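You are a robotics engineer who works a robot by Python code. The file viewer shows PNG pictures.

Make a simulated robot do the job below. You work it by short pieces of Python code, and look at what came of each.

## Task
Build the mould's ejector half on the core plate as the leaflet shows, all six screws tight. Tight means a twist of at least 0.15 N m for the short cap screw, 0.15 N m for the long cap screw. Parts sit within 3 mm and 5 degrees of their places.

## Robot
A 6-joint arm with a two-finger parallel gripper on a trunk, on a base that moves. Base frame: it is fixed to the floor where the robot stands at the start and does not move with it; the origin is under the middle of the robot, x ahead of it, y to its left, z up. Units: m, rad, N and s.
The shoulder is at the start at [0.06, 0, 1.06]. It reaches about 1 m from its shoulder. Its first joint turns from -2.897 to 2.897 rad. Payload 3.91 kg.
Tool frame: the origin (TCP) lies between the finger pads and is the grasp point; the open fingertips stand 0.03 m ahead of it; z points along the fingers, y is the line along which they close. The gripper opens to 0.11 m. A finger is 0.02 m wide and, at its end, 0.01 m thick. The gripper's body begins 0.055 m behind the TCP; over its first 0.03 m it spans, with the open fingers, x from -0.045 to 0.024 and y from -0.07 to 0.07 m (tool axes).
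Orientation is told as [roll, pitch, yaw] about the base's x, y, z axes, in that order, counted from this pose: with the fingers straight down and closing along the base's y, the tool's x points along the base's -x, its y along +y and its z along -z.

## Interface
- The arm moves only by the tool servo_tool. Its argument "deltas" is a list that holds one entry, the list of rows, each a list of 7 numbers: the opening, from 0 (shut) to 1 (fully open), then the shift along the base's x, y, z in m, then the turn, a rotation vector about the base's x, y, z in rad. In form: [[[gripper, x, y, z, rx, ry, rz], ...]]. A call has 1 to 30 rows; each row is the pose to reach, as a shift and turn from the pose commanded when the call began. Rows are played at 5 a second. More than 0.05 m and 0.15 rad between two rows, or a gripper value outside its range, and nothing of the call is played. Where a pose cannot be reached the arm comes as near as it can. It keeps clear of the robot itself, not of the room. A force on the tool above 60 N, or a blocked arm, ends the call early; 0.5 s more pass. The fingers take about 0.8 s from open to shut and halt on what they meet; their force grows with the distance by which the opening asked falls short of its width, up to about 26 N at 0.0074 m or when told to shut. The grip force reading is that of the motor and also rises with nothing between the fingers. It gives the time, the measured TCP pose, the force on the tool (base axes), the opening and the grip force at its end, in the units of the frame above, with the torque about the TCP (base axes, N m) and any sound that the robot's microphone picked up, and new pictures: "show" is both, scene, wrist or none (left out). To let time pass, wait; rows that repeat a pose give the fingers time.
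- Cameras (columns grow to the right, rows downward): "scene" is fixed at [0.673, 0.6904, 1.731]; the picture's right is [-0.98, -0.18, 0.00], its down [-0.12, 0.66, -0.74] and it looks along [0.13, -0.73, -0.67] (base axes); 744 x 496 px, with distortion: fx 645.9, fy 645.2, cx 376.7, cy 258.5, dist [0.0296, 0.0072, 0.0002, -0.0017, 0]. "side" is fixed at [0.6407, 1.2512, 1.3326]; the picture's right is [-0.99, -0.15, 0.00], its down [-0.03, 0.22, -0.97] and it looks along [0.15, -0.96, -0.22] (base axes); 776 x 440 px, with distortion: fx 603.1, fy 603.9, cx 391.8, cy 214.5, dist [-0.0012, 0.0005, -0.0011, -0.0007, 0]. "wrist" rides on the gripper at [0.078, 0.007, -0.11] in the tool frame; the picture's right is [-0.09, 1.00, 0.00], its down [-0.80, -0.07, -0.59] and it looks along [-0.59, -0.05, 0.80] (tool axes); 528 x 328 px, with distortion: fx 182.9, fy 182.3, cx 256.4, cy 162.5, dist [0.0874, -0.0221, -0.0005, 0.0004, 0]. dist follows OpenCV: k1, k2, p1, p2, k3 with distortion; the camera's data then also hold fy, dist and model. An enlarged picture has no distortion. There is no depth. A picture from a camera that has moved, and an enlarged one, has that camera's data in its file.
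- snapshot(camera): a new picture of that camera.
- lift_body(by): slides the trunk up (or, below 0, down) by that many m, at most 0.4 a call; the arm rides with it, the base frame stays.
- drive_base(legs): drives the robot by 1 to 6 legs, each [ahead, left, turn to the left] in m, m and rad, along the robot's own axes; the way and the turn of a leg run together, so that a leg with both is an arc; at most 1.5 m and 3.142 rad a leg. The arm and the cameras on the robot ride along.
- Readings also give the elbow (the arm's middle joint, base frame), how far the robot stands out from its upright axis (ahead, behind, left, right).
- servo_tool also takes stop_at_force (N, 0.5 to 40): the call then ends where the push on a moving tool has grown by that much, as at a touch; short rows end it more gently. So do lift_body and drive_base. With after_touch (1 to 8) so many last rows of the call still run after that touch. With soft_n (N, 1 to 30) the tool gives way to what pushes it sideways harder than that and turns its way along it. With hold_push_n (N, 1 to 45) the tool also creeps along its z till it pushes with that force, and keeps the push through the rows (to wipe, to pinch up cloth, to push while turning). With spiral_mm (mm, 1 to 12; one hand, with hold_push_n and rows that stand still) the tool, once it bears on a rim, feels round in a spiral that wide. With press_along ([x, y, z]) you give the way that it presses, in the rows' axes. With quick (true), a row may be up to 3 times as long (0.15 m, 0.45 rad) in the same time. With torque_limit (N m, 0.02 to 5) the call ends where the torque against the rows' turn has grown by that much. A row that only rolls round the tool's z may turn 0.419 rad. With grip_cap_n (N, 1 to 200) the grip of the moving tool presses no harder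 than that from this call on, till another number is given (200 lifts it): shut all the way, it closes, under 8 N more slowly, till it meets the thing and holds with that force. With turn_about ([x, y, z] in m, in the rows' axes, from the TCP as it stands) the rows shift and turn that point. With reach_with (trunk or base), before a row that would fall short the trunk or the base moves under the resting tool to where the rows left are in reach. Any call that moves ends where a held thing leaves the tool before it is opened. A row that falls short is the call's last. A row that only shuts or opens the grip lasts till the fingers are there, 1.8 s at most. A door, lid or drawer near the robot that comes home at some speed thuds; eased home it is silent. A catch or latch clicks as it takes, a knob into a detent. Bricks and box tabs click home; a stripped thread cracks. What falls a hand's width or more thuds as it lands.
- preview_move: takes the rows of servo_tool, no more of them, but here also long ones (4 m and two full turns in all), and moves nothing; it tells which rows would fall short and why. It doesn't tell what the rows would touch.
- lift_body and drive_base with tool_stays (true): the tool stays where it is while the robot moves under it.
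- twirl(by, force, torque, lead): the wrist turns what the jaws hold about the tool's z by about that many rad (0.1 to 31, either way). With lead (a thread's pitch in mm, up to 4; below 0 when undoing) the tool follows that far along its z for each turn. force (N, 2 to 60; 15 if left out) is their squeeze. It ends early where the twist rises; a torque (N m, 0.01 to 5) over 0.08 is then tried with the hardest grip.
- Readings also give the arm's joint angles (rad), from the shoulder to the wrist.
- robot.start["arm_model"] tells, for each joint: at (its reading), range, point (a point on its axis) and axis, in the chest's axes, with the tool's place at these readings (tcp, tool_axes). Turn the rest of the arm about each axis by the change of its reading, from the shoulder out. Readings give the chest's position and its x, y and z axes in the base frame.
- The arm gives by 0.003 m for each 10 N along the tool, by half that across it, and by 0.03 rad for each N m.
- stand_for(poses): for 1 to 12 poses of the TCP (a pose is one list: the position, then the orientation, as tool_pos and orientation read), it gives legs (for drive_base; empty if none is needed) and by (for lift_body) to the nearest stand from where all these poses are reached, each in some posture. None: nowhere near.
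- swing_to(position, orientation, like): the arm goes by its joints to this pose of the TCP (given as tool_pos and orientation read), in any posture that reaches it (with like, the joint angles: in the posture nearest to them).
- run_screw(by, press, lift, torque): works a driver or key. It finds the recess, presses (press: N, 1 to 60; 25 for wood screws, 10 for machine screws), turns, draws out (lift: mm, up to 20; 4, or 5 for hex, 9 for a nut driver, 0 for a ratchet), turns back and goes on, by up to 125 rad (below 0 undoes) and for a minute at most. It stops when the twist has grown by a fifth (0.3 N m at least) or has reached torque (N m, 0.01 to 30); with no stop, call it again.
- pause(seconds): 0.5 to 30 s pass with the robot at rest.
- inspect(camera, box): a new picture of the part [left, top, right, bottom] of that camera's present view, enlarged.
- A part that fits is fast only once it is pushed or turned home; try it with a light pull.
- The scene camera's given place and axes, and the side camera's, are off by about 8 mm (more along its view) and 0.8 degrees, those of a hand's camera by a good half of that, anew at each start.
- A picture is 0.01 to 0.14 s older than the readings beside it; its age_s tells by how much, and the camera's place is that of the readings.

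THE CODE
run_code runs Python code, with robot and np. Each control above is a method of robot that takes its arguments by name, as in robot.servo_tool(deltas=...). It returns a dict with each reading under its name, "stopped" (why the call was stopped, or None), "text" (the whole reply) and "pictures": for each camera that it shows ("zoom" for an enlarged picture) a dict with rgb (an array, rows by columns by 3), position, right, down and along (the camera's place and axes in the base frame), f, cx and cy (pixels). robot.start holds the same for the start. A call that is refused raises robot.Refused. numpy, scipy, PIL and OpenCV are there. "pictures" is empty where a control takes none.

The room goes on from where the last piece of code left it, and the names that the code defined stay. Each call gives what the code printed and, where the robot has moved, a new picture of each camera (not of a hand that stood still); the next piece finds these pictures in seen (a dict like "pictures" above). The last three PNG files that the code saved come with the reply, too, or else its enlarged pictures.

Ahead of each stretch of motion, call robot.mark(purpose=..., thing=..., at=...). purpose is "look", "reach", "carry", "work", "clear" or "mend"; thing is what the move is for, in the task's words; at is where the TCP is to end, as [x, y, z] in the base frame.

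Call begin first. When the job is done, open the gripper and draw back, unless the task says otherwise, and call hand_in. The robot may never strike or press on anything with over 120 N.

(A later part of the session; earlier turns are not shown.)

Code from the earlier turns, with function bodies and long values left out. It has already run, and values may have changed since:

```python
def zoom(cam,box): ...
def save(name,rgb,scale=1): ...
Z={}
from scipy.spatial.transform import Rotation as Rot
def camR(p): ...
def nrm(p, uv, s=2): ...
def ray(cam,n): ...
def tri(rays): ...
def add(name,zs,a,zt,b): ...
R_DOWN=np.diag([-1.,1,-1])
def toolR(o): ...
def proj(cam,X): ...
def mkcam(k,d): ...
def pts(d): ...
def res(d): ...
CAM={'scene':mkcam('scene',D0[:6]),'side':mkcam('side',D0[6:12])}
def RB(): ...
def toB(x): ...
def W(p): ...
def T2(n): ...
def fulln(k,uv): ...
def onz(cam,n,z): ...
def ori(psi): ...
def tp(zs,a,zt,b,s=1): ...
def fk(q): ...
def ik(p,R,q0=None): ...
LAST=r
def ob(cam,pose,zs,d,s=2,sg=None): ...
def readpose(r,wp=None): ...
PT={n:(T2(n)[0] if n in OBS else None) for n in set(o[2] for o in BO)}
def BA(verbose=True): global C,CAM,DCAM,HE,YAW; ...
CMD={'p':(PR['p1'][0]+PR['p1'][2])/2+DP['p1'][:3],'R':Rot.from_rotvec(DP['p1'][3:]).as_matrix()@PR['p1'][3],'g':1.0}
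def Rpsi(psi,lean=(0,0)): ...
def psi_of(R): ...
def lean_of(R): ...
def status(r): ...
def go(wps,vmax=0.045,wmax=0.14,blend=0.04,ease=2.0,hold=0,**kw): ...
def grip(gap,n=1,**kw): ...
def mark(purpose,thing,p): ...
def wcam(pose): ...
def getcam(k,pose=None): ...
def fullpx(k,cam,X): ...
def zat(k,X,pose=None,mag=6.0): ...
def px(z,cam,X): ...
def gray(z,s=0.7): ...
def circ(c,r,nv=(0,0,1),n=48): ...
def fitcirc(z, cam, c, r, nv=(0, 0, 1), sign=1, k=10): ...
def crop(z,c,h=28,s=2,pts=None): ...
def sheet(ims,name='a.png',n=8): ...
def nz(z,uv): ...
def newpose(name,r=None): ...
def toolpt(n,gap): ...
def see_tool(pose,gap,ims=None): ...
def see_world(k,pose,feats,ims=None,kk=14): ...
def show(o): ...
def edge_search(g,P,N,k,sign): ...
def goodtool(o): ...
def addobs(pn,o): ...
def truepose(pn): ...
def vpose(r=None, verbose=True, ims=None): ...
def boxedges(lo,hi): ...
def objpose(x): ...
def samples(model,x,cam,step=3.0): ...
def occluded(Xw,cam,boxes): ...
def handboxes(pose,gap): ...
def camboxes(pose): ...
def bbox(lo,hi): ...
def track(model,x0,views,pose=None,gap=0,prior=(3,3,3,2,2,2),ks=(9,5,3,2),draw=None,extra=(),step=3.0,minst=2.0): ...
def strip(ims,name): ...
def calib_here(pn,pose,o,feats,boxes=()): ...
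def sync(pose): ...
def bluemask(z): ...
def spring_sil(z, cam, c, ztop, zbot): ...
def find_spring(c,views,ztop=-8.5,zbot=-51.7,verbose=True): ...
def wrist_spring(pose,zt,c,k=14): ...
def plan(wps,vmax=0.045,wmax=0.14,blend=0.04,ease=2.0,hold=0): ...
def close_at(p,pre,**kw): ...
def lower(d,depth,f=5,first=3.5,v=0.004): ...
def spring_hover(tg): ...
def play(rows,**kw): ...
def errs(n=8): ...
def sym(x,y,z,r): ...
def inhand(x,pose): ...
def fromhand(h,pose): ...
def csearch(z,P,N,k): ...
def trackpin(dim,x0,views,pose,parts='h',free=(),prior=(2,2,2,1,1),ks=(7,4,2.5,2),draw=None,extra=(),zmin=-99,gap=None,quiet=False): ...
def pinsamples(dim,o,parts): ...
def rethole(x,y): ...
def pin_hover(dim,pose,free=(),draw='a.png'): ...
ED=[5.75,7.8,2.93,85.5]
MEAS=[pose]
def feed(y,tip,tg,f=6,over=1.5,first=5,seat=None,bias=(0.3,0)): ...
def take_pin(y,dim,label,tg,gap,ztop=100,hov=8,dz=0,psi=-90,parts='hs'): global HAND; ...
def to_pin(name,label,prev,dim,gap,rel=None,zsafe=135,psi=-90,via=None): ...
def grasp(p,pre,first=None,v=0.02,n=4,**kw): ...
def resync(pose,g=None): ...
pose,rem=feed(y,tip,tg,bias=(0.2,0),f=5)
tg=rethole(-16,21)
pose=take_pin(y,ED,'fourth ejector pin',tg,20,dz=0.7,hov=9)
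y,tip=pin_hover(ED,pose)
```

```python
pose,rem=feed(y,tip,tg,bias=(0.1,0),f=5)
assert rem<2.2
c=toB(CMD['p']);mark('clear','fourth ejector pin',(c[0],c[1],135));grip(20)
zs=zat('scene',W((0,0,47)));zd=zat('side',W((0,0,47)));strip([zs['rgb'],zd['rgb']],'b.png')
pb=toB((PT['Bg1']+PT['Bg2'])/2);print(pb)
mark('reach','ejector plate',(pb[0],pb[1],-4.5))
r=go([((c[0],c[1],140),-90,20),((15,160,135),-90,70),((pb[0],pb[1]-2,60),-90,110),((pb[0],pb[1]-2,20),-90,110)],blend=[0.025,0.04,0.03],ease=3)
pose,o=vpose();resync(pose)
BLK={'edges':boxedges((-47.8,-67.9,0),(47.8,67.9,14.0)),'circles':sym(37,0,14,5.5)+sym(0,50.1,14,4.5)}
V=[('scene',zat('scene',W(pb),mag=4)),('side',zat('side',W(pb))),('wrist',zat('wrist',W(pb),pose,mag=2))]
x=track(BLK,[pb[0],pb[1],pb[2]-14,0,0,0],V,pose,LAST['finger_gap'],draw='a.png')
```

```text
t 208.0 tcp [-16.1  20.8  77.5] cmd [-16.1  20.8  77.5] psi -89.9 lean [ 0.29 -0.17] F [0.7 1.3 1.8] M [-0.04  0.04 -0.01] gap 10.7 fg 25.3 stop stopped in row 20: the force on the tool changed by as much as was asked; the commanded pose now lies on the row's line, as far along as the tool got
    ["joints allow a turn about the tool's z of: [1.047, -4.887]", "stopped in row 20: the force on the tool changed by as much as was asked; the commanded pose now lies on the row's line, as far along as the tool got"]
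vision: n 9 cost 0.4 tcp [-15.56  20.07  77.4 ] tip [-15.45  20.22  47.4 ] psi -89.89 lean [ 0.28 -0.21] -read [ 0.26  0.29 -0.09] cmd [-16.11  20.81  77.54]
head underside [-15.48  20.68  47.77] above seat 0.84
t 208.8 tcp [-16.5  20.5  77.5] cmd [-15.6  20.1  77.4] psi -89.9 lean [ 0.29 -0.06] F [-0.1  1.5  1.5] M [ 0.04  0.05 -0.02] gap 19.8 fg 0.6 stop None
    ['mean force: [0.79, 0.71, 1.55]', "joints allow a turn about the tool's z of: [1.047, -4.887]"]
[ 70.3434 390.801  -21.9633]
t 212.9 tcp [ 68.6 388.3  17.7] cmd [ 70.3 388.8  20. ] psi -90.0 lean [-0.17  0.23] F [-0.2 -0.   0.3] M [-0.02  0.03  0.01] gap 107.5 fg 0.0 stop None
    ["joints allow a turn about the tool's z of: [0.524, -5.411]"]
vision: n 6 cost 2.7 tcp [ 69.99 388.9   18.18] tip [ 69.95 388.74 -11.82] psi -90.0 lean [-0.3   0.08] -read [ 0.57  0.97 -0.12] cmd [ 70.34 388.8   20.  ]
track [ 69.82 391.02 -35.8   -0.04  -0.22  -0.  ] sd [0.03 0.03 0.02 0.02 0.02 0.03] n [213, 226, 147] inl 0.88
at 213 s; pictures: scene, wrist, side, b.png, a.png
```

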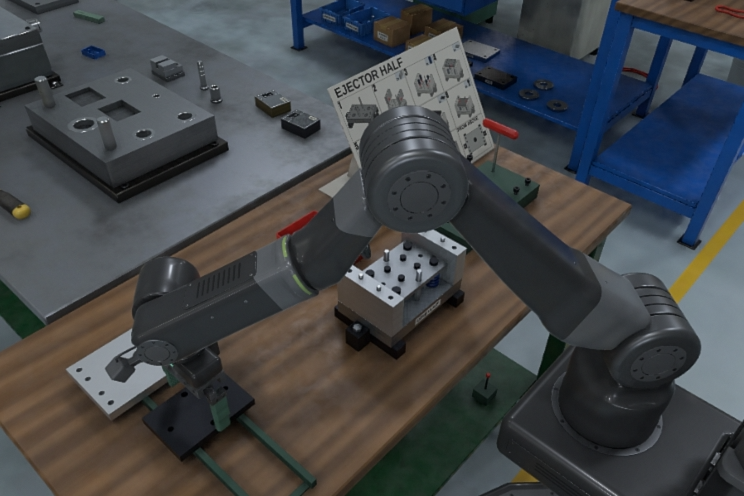

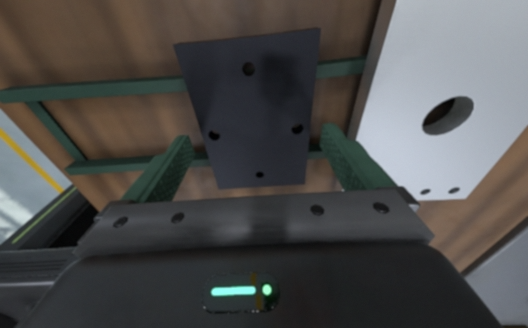

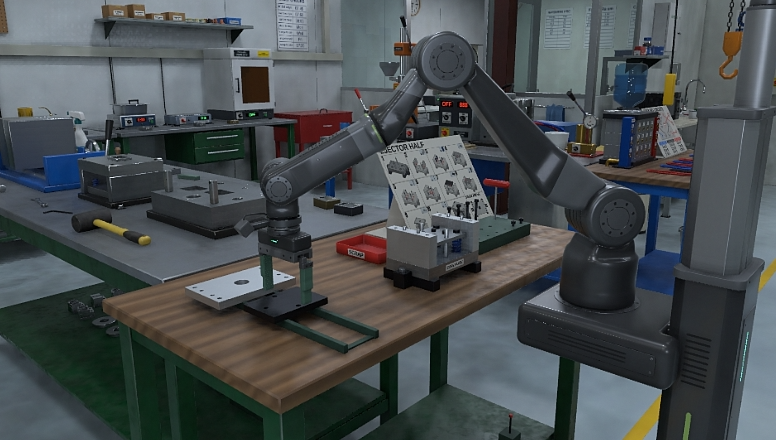

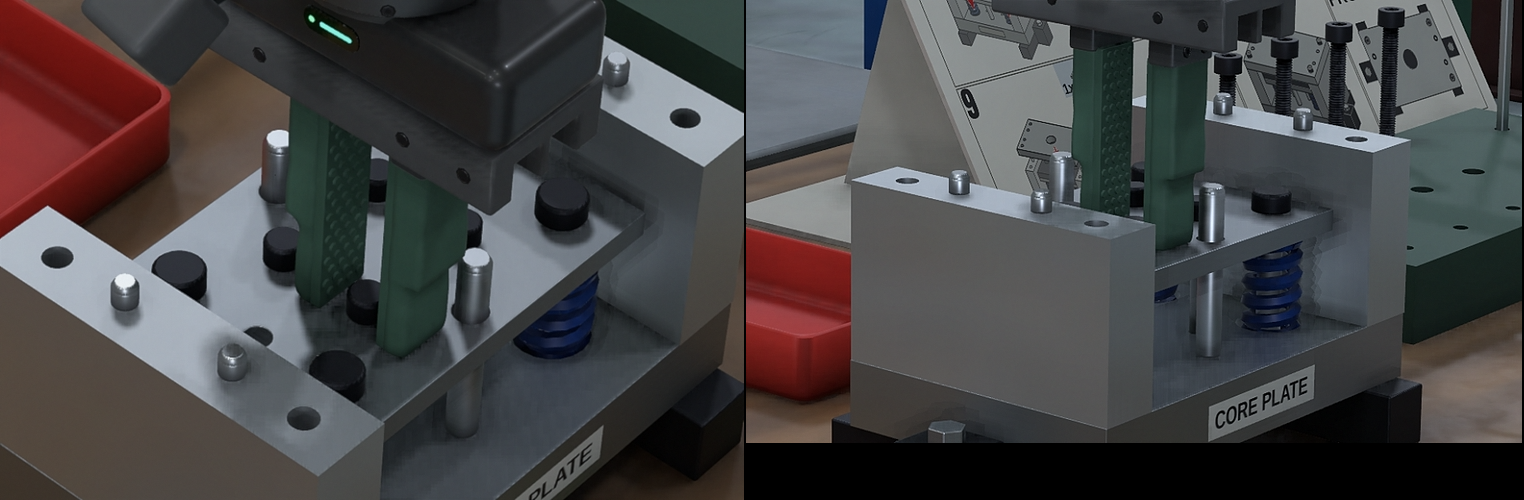

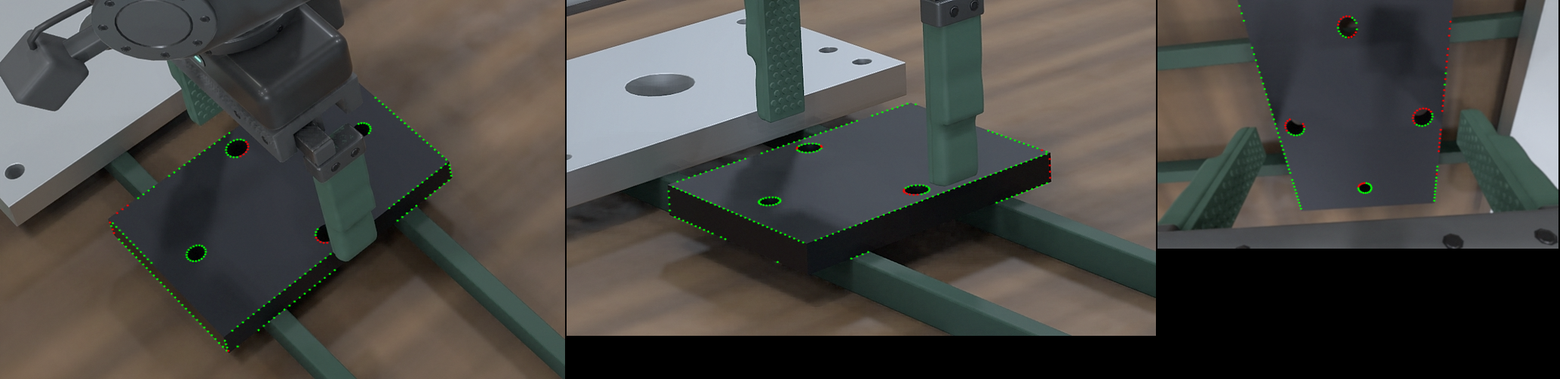

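```python
save('b.png',zat('scene',W((0,0,47)))['rgb'])
pose=grasp((70.1,390.8,-4.5),104)
V=[('scene',zat('scene',W(pb),mag=4)),('side',zat('side',W(pb))),('wrist',zat('wrist',W(pb),pose,mag=2))]
x=track(BLK,[70,391,-35.9,0,0,0],V,pose,LAST['finger_gap'])
HAND=inhand(x,pose);print(HAND[0]*1e3)
assert 94<LAST['finger_gap']*1e3<97
off=x[:3]-toB(pose[0])
mark('carry','ejector plate',(0,0,47-off[2]))
c=toB(CMD['p'])
r=go([((c[0],c[1],75),-90,None),((30,200,148),-90,None),((-off[0],-off[1]+2,148),-90,None),((-off[0],-off[1]+2,76-off[2]),-90,None)],blend=[0.04,0.04,0.025],vmax=0.04,ease=3)
pose,o=vpose();resync(pose)
x0=fromhand(HAND,pose);print(x0)
V=[('scene',zat('scene',W(x0[:3]),mag=5)),('side',zat('side',W(x0[:3]-[0,0,15]))),('wrist',zat('wrist',W(x0[:3]+[0,15,0]),pose,mag=2))]
x=track(BLK,x0,V,pose,LAST['finger_gap'],draw='a.png')
x2=track(BLK,x0,V[:2],pose,LAST['finger_gap'])
```

```text
t 214.9 tcp [ 69.6 391.1  -3. ] cmd [ 70.1 390.8  -4.5] psi -90.0 lean [-0.06  0.06] F [-2.7  0.7 -0.5] M [-0.17 -0.16 -0.02] gap 95.6 fg 25.6 stop None
    ["joints allow a turn about the tool's z of: [0.524, -5.411]"]
vision: n 5 cost 0.7 tcp [ 69.72 391.19  -2.9 ] tip [ 69.77 391.13 -32.9 ] psi -90.08 lean [-0.12 -0.09] -read [ 0.06  0.38 -0.36] cmd [ 70.1 390.8  -4.5]
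track [ 69.59 391.15 -35.72  -0.09  -0.2   -0.14] sd [0.03 0.03 0.02 0.03 0.03 0.04] n [178, 203, 116] inl 0.9
[ 0.0314 -0.1801 32.8251]
t 219.7 tcp [  0.8   0.9 109.4] cmd [  0.1   2.  108.8] psi -90.0 lean [-0.06  0.06] F [ -0.    0.2 -12.7] M [ 0.01  0.01 -0.03] gap 96.0 fg 25.8 stop None
    ["joints allow a turn about the tool's z of: [1.047, -4.712]"]
vision: n 9 cost 0.6 tcp [  0.62   1.33 109.03] tip [ 0.66  1.31 79.03] psi -90.02 lean [-0.02 -0.08] -read [ 0.35  0.29 -0.22] cmd [  0.13   2.04 108.83]
[ 0.4848  1.345  76.2061  0.0099 -0.1899 -0.0707]
track [ 0.45  1.06 76.02  0.09 -0.13 -0.04] sd [0.03 0.03 0.02 0.02 0.02 0.03] n [203, 259, 171] inl 0.91
track [ 0.46  0.99 76.    0.08 -0.12 -0.05] sd [0.04 0.05 0.02 0.02 0.02 0.04] n [204, 259] inl 0.94
at 220 s; pictures: scene, wrist, side, b.png, a.png
```

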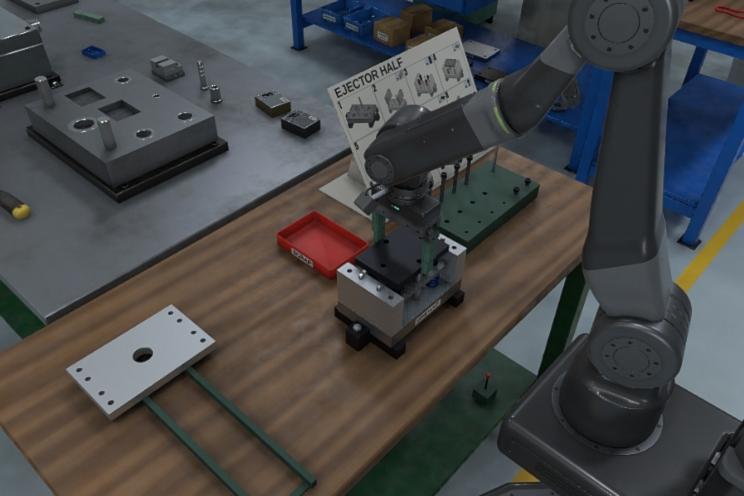

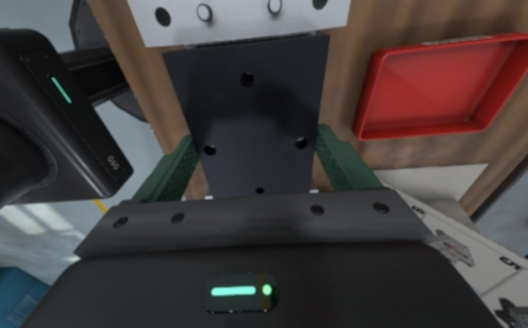

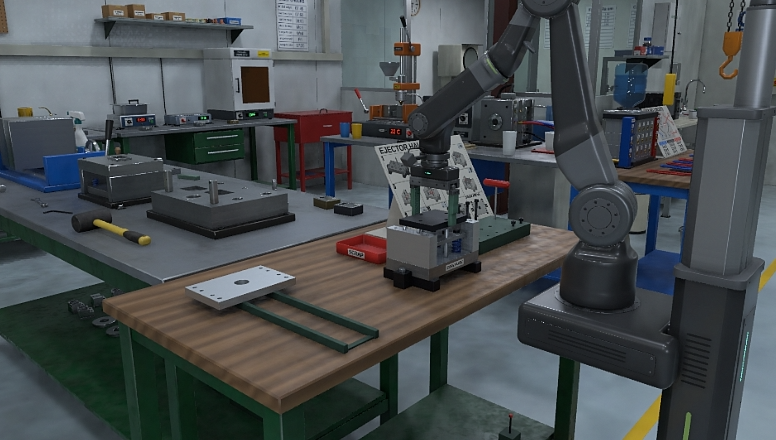

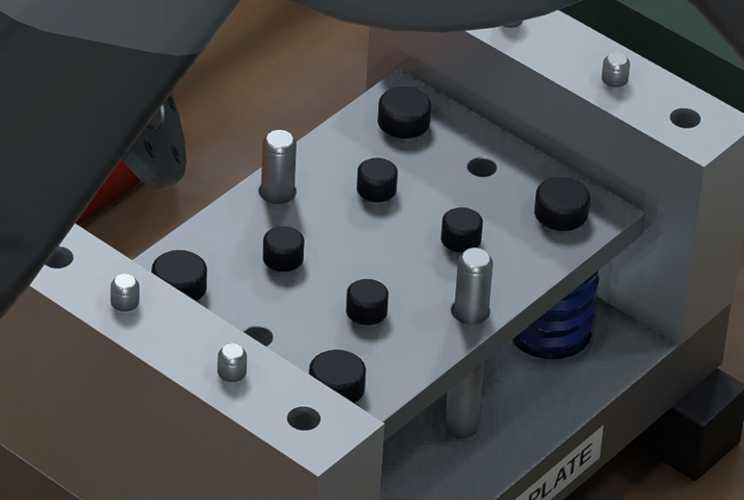

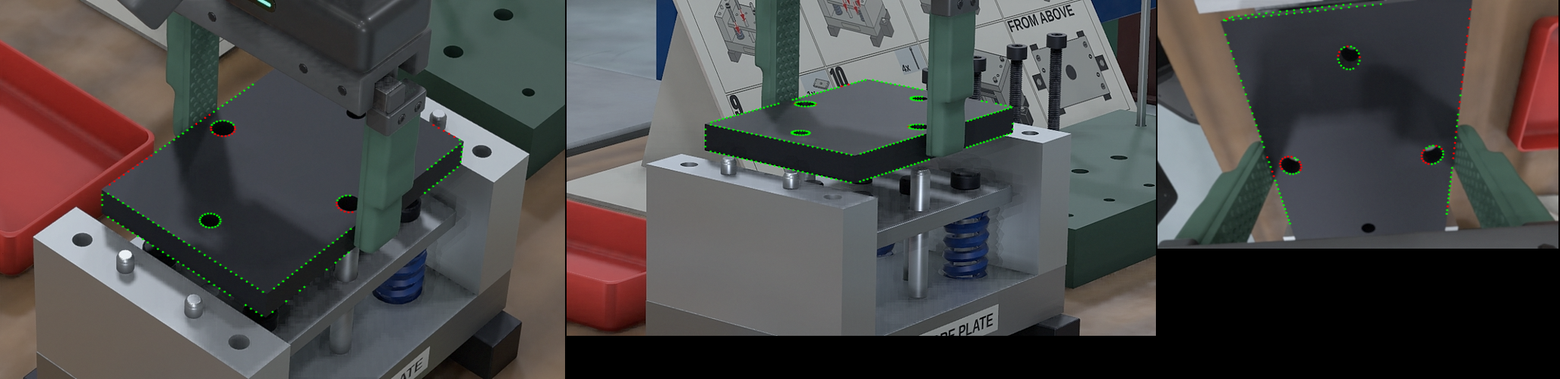

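```python
def lower_to(dxy,depth,f,first=5,v=0.005,R=None):
    m=toB(MEAS[0][0]);xy=m[:2]+dxy
    go([((xy[0],xy[1],m[2]-first),R,None),((xy[0],xy[1],m[2]-depth),R,None)],vmax=v,blend=0.001,ease=0,stop_at_force=f)
    if R is not None:CMD['R']=R
    pose,o=vpose();resync(pose,1.0);return pose
pose=lower_to(np.array([-0.4,-1.0]),33,14,first=4.5,v=0.0045)
x0=fromhand(HAND,pose);print(x0)
V=[('scene',zat('scene',W(x0[:3]),mag=5)),('side',zat('side',W(x0[:3])))]
x=track(BLK,x0,V,pose,LAST['finger_gap'],draw='a.png')
```

```text
t 222.1 tcp [ 0.4  0.5 79.4] cmd [ 0.4  0.5 79.4] psi -90.0 lean [-0.06  0.17] F [-4.6 -0.3 -9.3] M [ 0.15 -0.05  0.15] gap 96.0 fg 25.6 stop stopped in row 8: the force on the tool changed by as much as was asked; the commanded pose now lies on the row's line, as far along as the tool got
    ["joints allow a turn about the tool's z of: [1.047, -4.712]", "stopped in row 8: the force on the tool changed by as much as was asked; the commanded pose now lies on the row's line, as far along as the tool got"]
vision: n 9 cost 1.0 tcp [ 0.31  0.18 79.97] tip [ 0.32  0.13 49.97] psi -89.93 lean [-0.1  -0.02] -read [-0.08 -0.08  0.21] cmd [ 0.44  0.51 79.44]
[ 0.1407  0.1567 47.1461 -0.0688 -0.1329  0.0123]
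track [ 0.04 -0.17 47.3  -0.01 -0.15 -0.01] sd [0.05 0.07 0.04 0.04 0.03 0.05] n [136, 148] inl 0.96
at 222 s; pictures: scene, wrist, side, a.png
```

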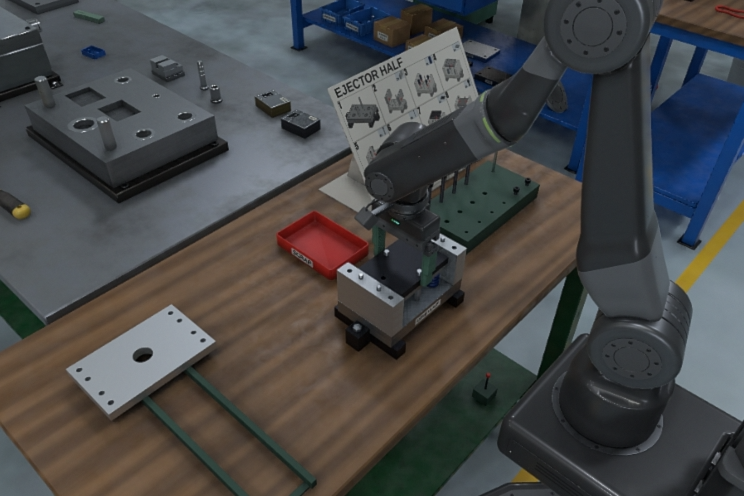

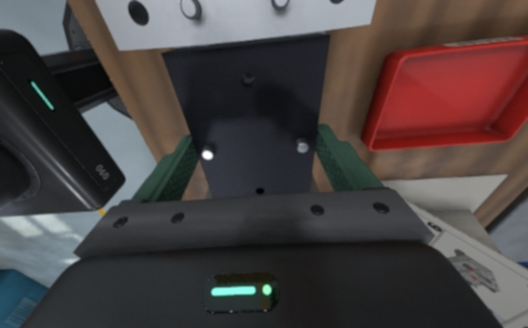

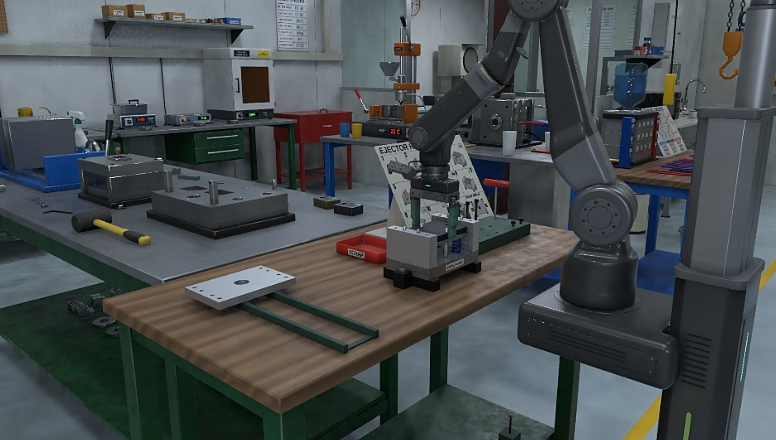

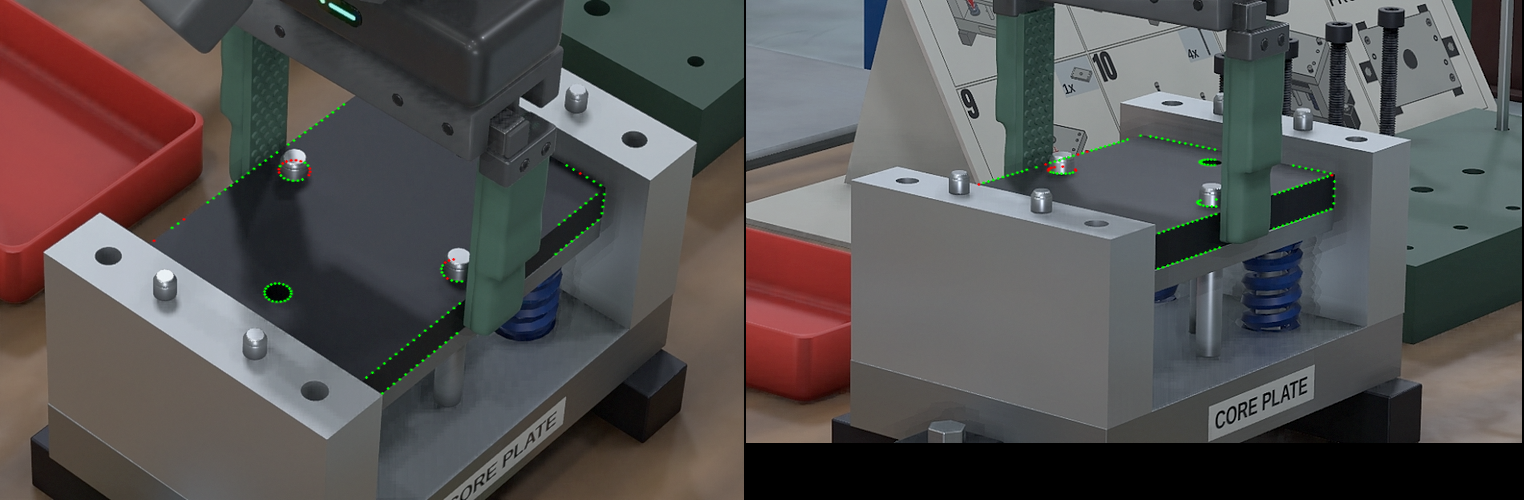

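```python
tp0_=truepose('p0')
for a,b in [((622,172),(474,281)),((752,186),(580,283))]:
    x_,e=tp('g0',a,'g0_s',b,2);print('module corner (tool mm)',(tp0_[1].T@(x_-tp0_[0])*1e3).round(1),round(e,1))
tp1_=truepose('p1')
for a,b in [((535,500),(641,383)),((1067,246),(1040,92)),((1225,165),(1118,92))]:
    x_,e=tp('g1',a,'g1_s',b,2);print('body/camera corner',(tp1_[1].T@(x_-tp1_[0])*1e3).round(1),round(e,1))
Z['k']=zat('scene',W((104,-445,55)));Z['k_s']=zat('side',W((104,-445,55)))
save('a.png',Z['k']['rgb'][:,150:600],2);save('b.png',Z['k_s']['rgb'][:,150:630],2)
```

```text
module corner (tool mm) [-42.8  14.1 -59.4] 0.4
module corner (tool mm) [-24.   13.  -59.1] 0.2
body/camera corner [ 22.2  54.3 -55.6] 0.3
body/camera corner [  85.5   17.3 -110.1] 0.1
body/camera corner [  85.2  -12.8 -109.1] 2.9
at 222 s; pictures: a.png, b.png
```

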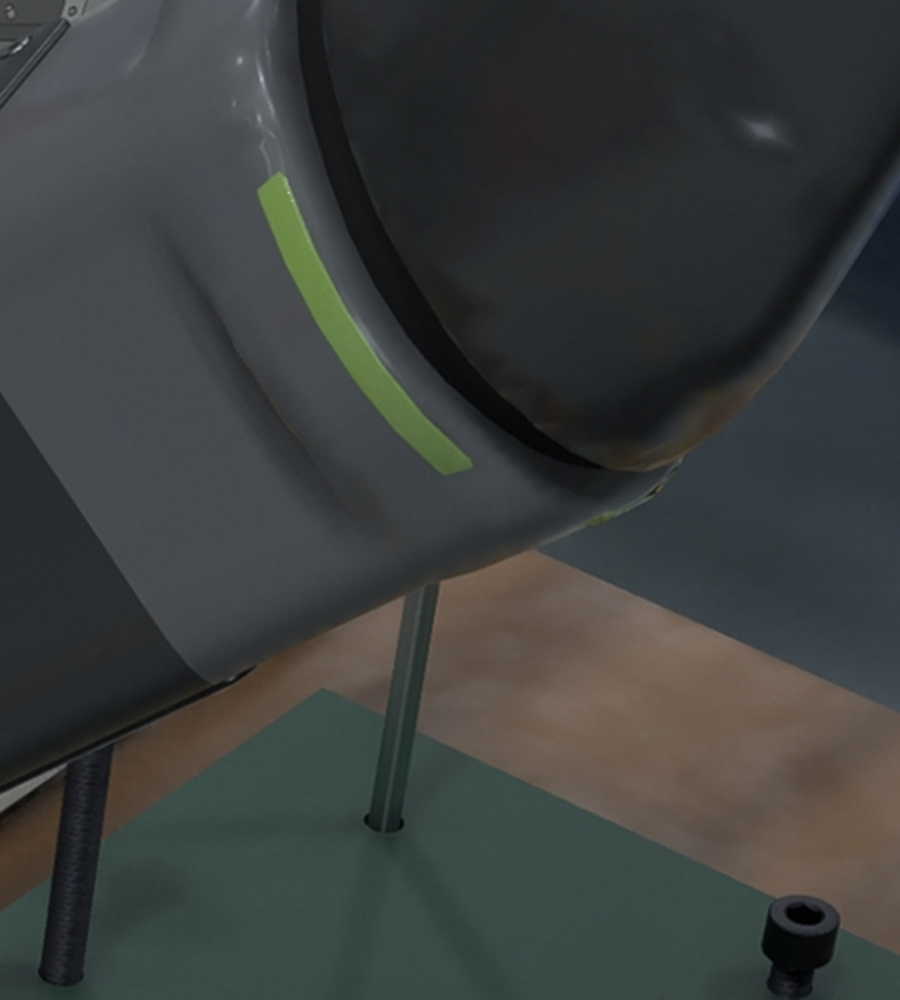

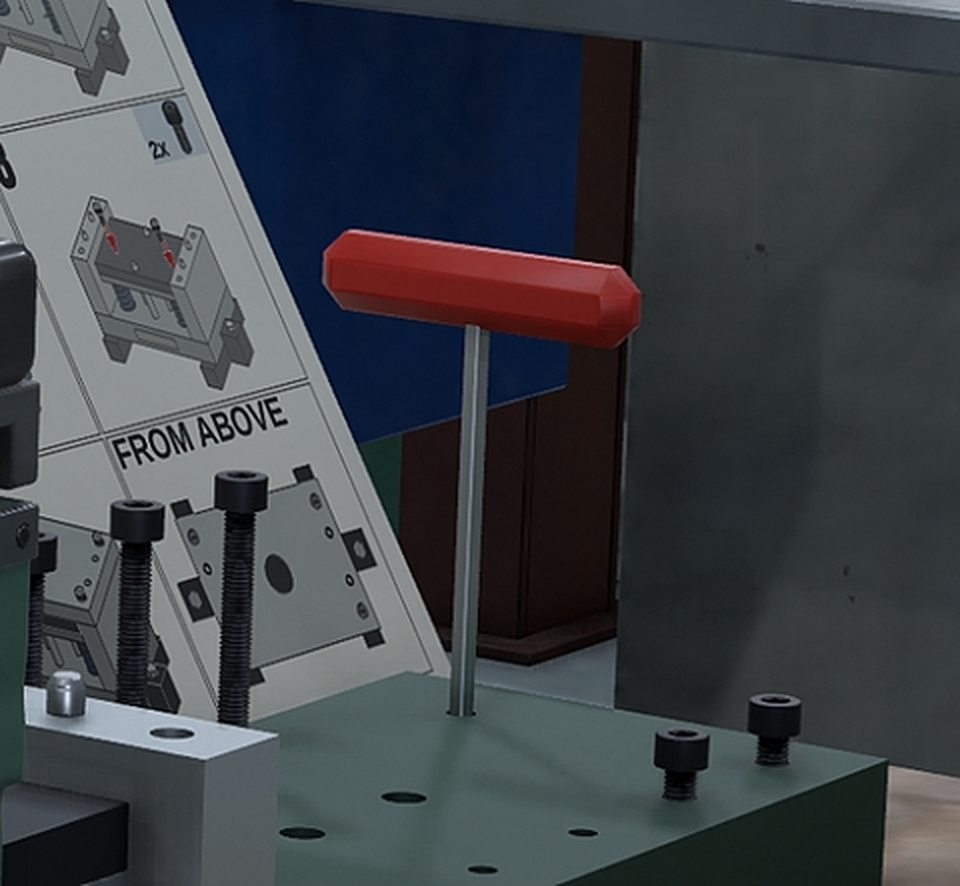

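```python
def Rlean(psi,a): return RB()@Rot.from_euler('z',psi,degrees=True).as_matrix()@Rot.from_euler('y',-a,degrees=True).as_matrix()@R_DOWN
def tcp_for(head_u,R,depth=4.2):
    zt=RB().T@R[:,2];return np.array(head_u)+[0,0,3.9]+(depth-30)*zt
SD=[6.4,7.7,3.9,20]
c=toB(CMD['p']);mark('clear','ejector plate',(c[0],c[1],135));grip(110)
R1_=Rlean(-90,12);s=np.array([19.9,-407.9,-8.0]);g=tcp_for(s,R1_);mark('reach','first short cap screw',g)
r=go([((c[0],c[1],142),-90,110),((12,-180,135),Rlean(-90,6),40),((g[0]+.5,g[1]+1.5,95),R1_,25),((g[0]+.5,g[1]+1.5,g[2]+16),R1_,25)],blend=[0.025,0.04,0.03],ease=3)
pose,o=vpose();resync(pose);m=W(s)
V=[('scene',zat('scene',m)),('side',zat('side',m)),('wrist',zat('wrist',m,pose,mag=4))]
y,_=trackpin(SD,[s[0],s[1],s[2],0,0],V,pose,'h',zmin=-14,prior=(1,1,.3,.3,.3),draw='a.png')
V=[('scene',zat('scene',W((0,0,60)),mag=5)),('side',zat('side',W((0,0,60))))]
BX=track(BLK,[0,0,47.2,0,0,0],V,pose,LAST['finger_gap'],draw='b.png')
for sy in(-1,1):
    f=fitcirc(V[0][1],CAM['scene'],W((0,50.1*sy,61.2)),0.0045,k=5);print(toB(onz(CAM['scene'],nz(V[0][1],f[0]),W((0,0,61.2))[2])).round(2),f[1:4])
```

```text
t 223.3 tcp [ 0.4  0.6 79.2] cmd [ 0.3  0.2 80. ] psi -90.0 lean [-0.06  0.06] F [ 0.7 -0.   0.4] M [0.01 0.02 0.02] gap 109.8 fg 0.1 stop None
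    ['mean force: [-0.57, 0.6, -2.95]', "joints allow a turn about the tool's z of: [1.047, -4.712]"]
t 228.3 tcp [  21.1 -400.8   35.8] cmd [  20.4 -401.    37.1] psi -90.3 lean [-11.89  -0.  ] F [-0.5  0.6 -0.7] M [ 0.01  0.02 -0.03] gap 25.5 fg 0.1 stop None
    ["joints allow a turn about the tool's z of: [1.745, -4.189]"]
vision: n 9 cost 3.6 tcp [  21.05 -402.5    36.33] tip [  21.   -408.7     6.97] psi -90.21 lean [-11.84   0.11] -read [ 0.29 -0.89 -0.32] cmd [  20.4  -401.04   37.14]
pin [  19.76 -407.85   -8.01    0.06    0.13] sd [0.03 0.07 0.06 0.28 0.28] dim [ 6.4  7.7  3.9 20. ] tip [  19.71 -407.83  -28.01] n [29, 38, 31] inl 0.86
track [-0.03 -0.17 47.32  0.02 -0.23  0.05] sd [0.03 0.05 0.04 0.03 0.03 0.03] n [232, 199] inl 0.98
[  0.06 -50.29  61.2 ] (np.float64(0.004463880390438246), 0.04147169878752517, 19.46053708864478)
[ 0.09 49.88 61.2 ] (np.float64(0.004467373474473904), 0.05035106428206, 19.975378534059267)
at 228 s; pictures: scene, wrist, side, a.png, b.png
```

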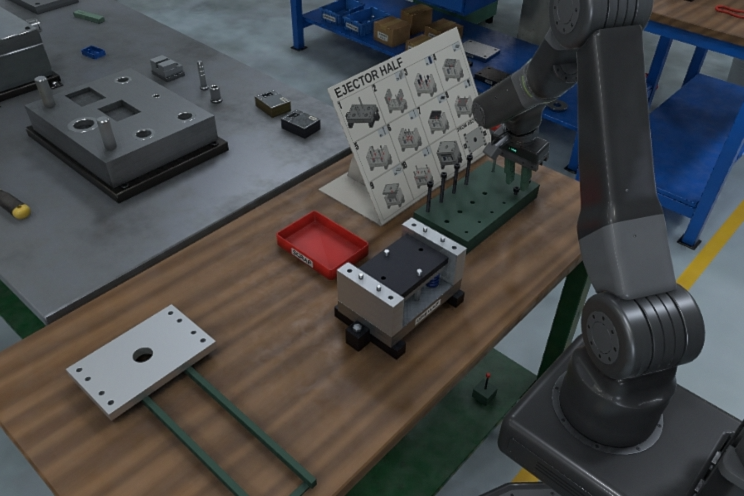

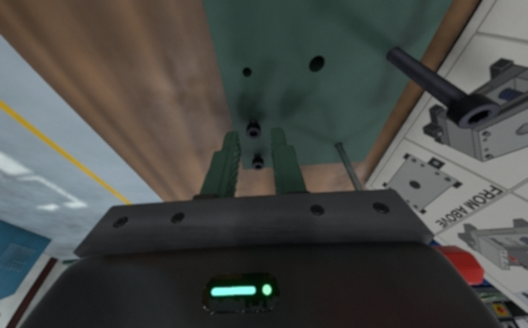

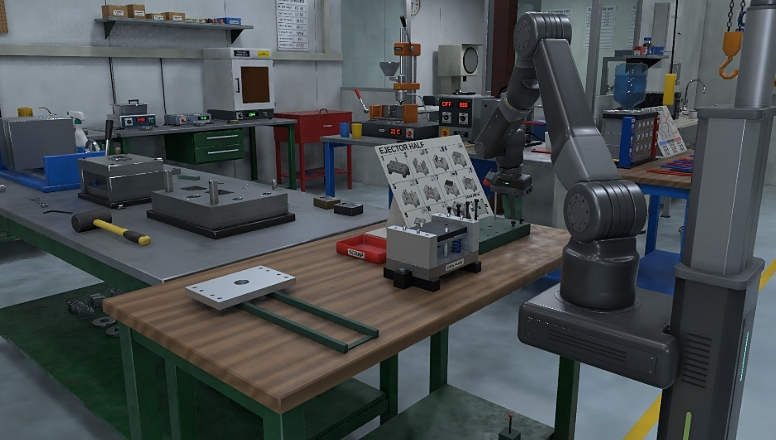

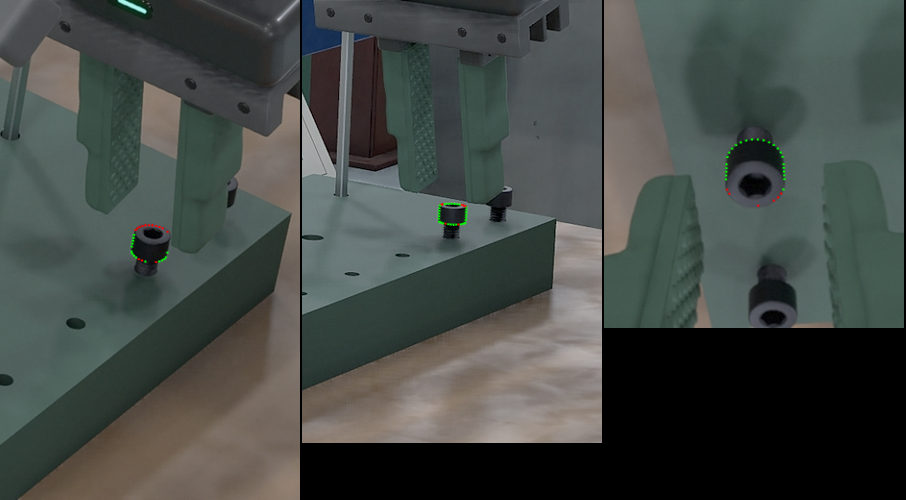

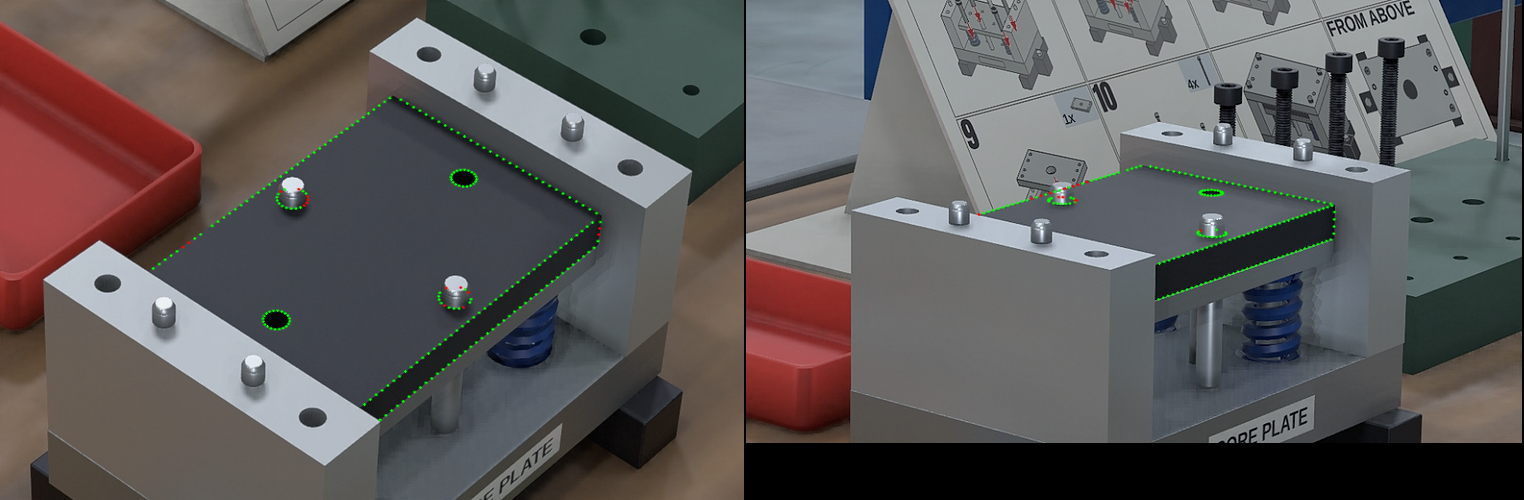

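```python
g=tcp_for((19.8,-407.85,-8.0),R1_)
pose=grasp(g,22)
assert 11<LAST['finger_gap']*1e3<13.5
y,_=trackpin(SD,[19.8,-407.85,-8,0,0],[(k,zat(k,m,pose,mag=4 if k=='wrist' else 6)) for k in('scene','side','wrist')],pose,'hs',zmin=-15,prior=(1,1,.3,.5,.5))
HAND=inhand(np.r_[y[:5],0],pose);off=toB(pose[0])-y[:3];print(off)
tg=np.array([0.05,-50.25,61.2]);mark('carry','first short cap screw',tg+off+[0,0,5])
c=toB(CMD['p'])
r=go([((c[0],c[1],85),None,None),((10,-200,122+off[2]),None,None),((tg[0]+off[0],tg[1]+off[1]-1.2,122+off[2]),None,None),((tg[0]+off[0],tg[1]+off[1]-1.2,92+off[2]),None,None)],blend=[0.035,0.04,0.015],ease=3)
pose,o=vpose();resync(pose)
y,tip=pin_hover(SD,pose,free=(3,))
```

```text
t 229.9 tcp [  19.8 -401.3   20.2] cmd [  19.8 -402.5   21.1] psi -90.3 lean [-11.94   0.  ] F [0.2 0.7 0.2] M [0.03 0.03 0.  ] gap 12.5 fg 25.7 stop None
    ["joints allow a turn about the tool's z of: [1.745, -4.189]"]
vision: n 8 cost 2.2 tcp [  19.48 -402.21   20.49] tip [  19.5  -408.54   -8.83] psi -90.2 lean [-12.1   -0.04] -read [-0.44 -0.41  0.27] cmd [  19.8  -402.49   21.14]
pin [  19.58 -408.37   -7.93   -0.23   -0.26] sd [0.04 0.1  0.11 0.47 0.37] dim [ 6.4  7.7  3.9 20. ] tip [  19.67 -408.46  -27.93] n [18, 19, 25] inl 0.89
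[-0.0963  6.1686 28.4162]
t 234.2 tcp [ -0.2 -43.4 119.5] cmd [ -0.  -45.3 120.4] psi -90.3 lean [-11.94   0.  ] F [ 0.6 -0.1  0.2] M [-0.01 -0.01  0.  ] gap 12.5 fg 26.1 stop None
    ["joints allow a turn about the tool's z of: [1.047, -4.887]"]
vision: n 9 cost 0.9 tcp [  0.43 -43.44 120.21] tip [  0.46 -49.78  90.89] psi -90.15 lean [-12.11  -0.06] -read [ 0.64 -0.04  0.13] cmd [ -0.05 -45.28 120.42]
pred [  0.54 -49.61  91.8   -0.25  -0.27   0.04]
pin [  0.47 -49.71  91.99  -1.72  -0.32] sd [0.03 0.07 0.1  0.31 0.16] dim [ 6.4   7.7   3.9  20.09] tip [  0.59 -50.31  71.91] n [26, 40, 52] inl 0.89
at 234 s; pictures: scene, wrist, side, a.png
```

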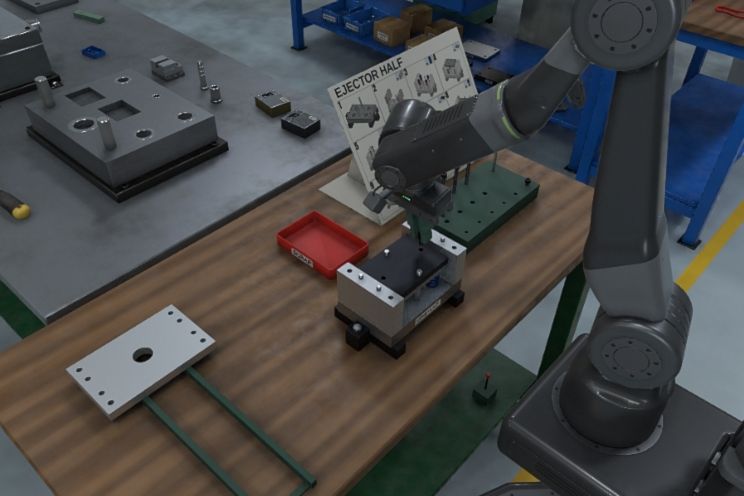

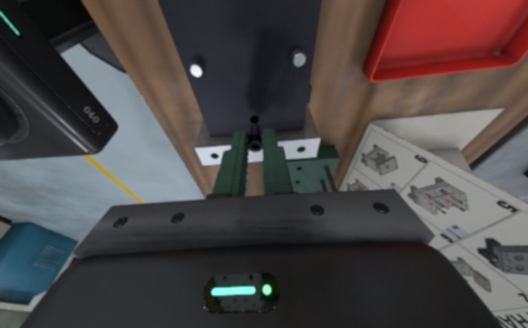

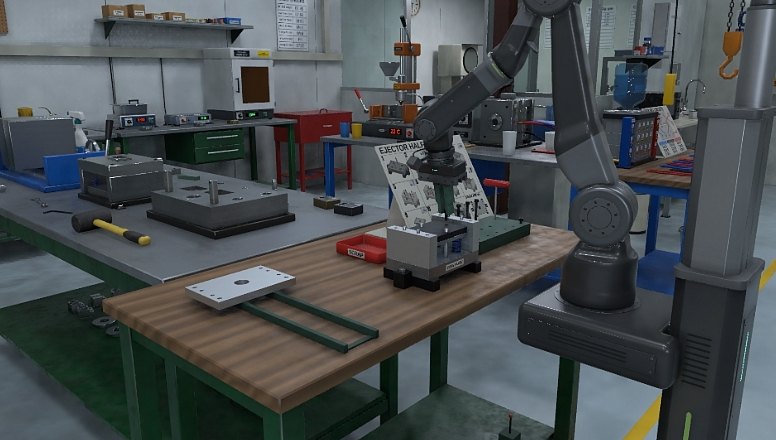

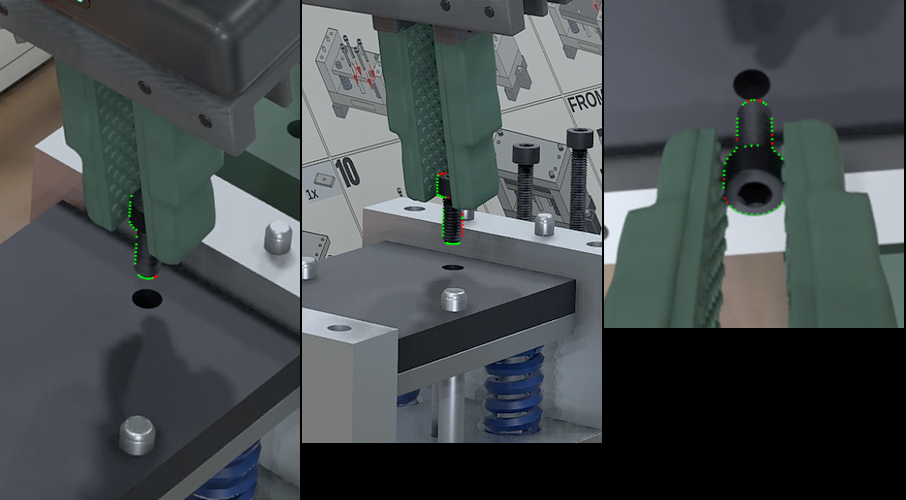

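```python
y[3]*=0.6;tip[1]=y[1]+np.radians(y[3])*20
HAND=inhand(np.r_[y[:5],0],pose)
pose,rem=feed(y,tip,tg,bias=(0.2,0),f=5,seat=65.5)
strip([zat(k,W(tg))['rgb'] for k in('scene','side')],'a.png')
```

```text
t 236.2 tcp [  0.8 -44.8  95.7] cmd [  0.8 -44.8  95.7] psi -90.1 lean [-10.88   0.41] F [0.4 0.9 0.8] M [ 0.01 -0.   -0.02] gap 12.1 fg 25.8 stop stopped in row 6: the force on the tool changed by as much as was asked; the commanded pose now lies on the row's line, as far along as the tool got
    ["joints allow a turn about the tool's z of: [1.047, -4.887]", "stopped in row 6: the force on the tool changed by as much as was asked; the commanded pose now lies on the row's line, as far along as the tool got"]
vision: n 9 cost 2.5 tcp [  0.26 -44.76  94.75] tip [  0.09 -50.57  65.31] psi -90.09 lean [-11.1    0.33] -read [-0.82  0.41 -0.76] cmd [  0.79 -44.75  95.74]
head underside [  0.12 -50.53  66.41] above seat 0.91
at 236 s; pictures: scene, wrist, side, a.png
```

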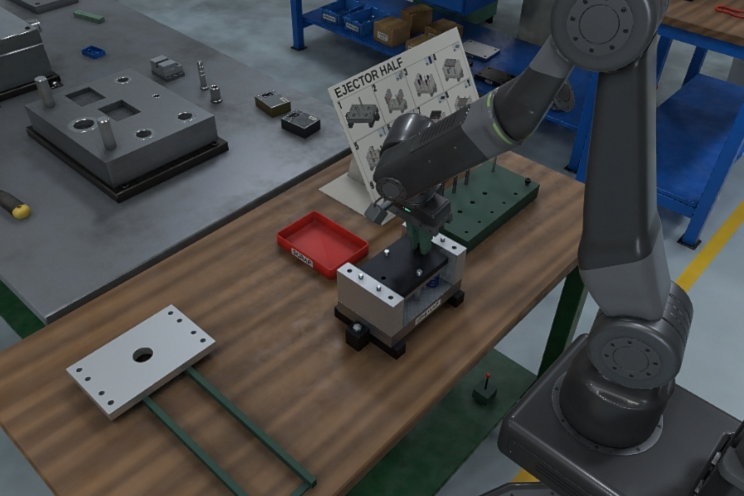

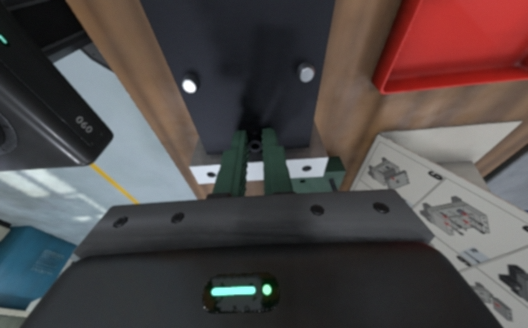

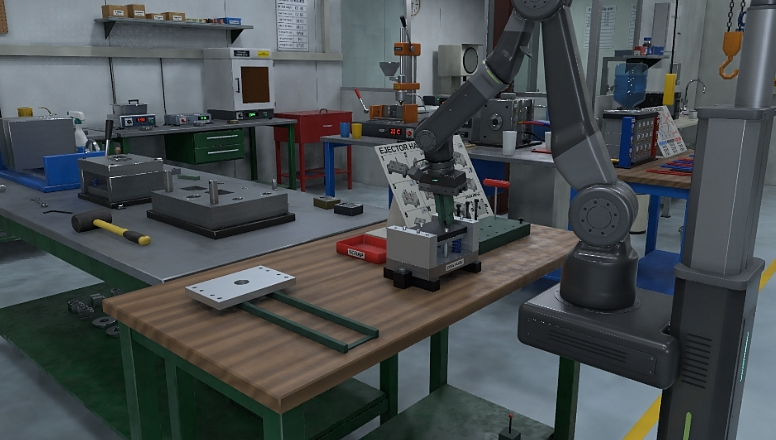

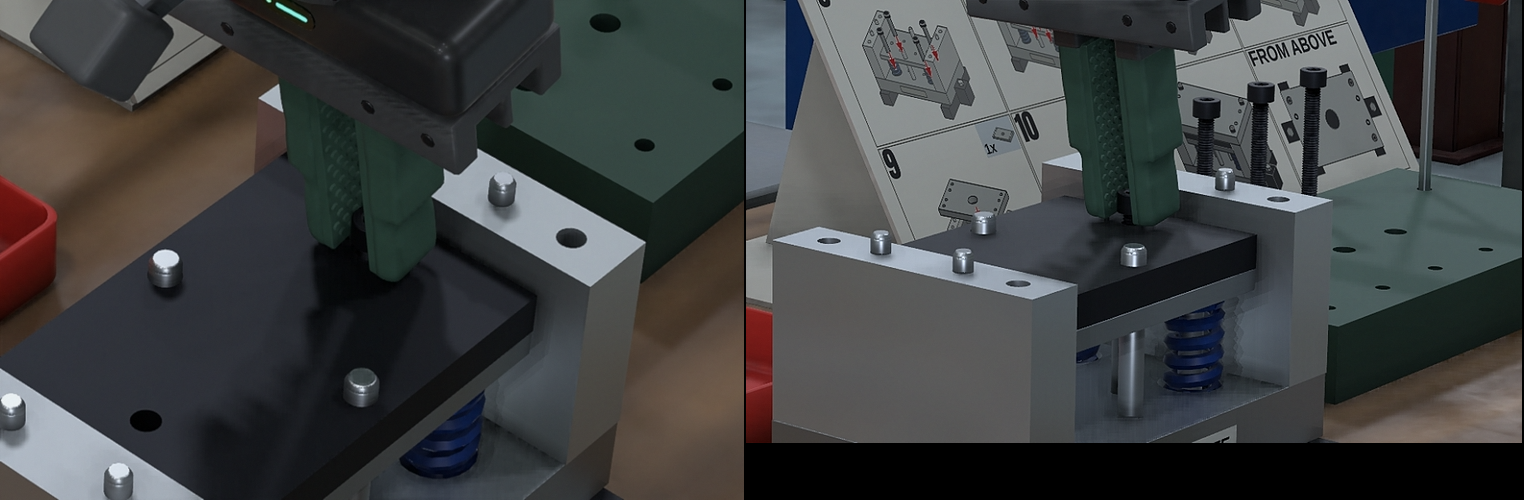

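```python
c=toB(CMD['p']);mark('clear','first short cap screw',(c[0],c[1],135));grip(24)
R2_=Rlean(0,15);s=np.array([19.6,-452.4,-7.9]);g=tcp_for(s,R2_);mark('reach','second short cap screw',g)
wps=[((c[0],c[1],138),None,24),((0,-330,120),R2_,25),((g[0]+.5,g[1]+1.5,80),R2_,25),((g[0]+.5,g[1]+1.5,g[2]+16),R2_,25)]
print(robot.preview_move(deltas=[plan(wps,blend=[0.025,0.04,0.03],ease=3)])['text'])
r=go(wps,blend=[0.025,0.04,0.03],ease=3)
pose,o=vpose();resync(pose);m=W(s)
V=[('scene',zat('scene',m)),('side',zat('side',m)),('wrist',zat('wrist',m,pose,mag=4))]
y,_=trackpin(SD,[s[0],s[1],s[2],0,0],V,pose,'h',zmin=-14,prior=(1,1,.3,.3,.3),draw='a.png')
strip([zat('side',W((50,-450,70)))['rgb'],zat('scene',W((0,-50,65)))['rgb']],'b.png')
```

```text
t 237.0 tcp [  0.9 -44.4  95.8] cmd [  0.3 -44.8  94.7] psi -90.1 lean [-10.99   0.41] F [ 0.2 -0.9  0.6] M [-0.02 -0.01  0.02] gap 24.2 fg 0.0 stop None
    ['mean force: [0.18, 0.37, 0.62]', "joints allow a turn about the tool's z of: [1.047, -4.887]"]
every row is in reach
t 242.2 tcp [  12.7 -450.3   36.6] cmd [  13.4 -450.9   36.9] psi -0.0 lean [  0.05 -15.01] F [-0.5 -1.   0.2] M [-0.02 -0.02  0.01] gap 24.2 fg 0.0 stop None
    ["joints allow a turn about the tool's z of: [3.84, -2.094]"]
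vision: n 1 cost 1.9 tcp [  12.57 -450.93   35.9 ] tip [  20.42 -450.91    6.94] psi -0.11 lean [  0.04 -14.99] -read [ 0.11  0.18 -1.56] cmd [  13.42 -450.9    36.92]
pin [  19.53 -452.27   -7.66   -0.02   -0.09] sd [0.06 0.03 0.07 0.28 0.29] dim [ 6.4  7.7  3.9 20. ] tip [  19.56 -452.28  -27.66] n [13, 28, 36] inl 0.9
at 242 s; pictures: scene, wrist, side, a.png, b.png
```

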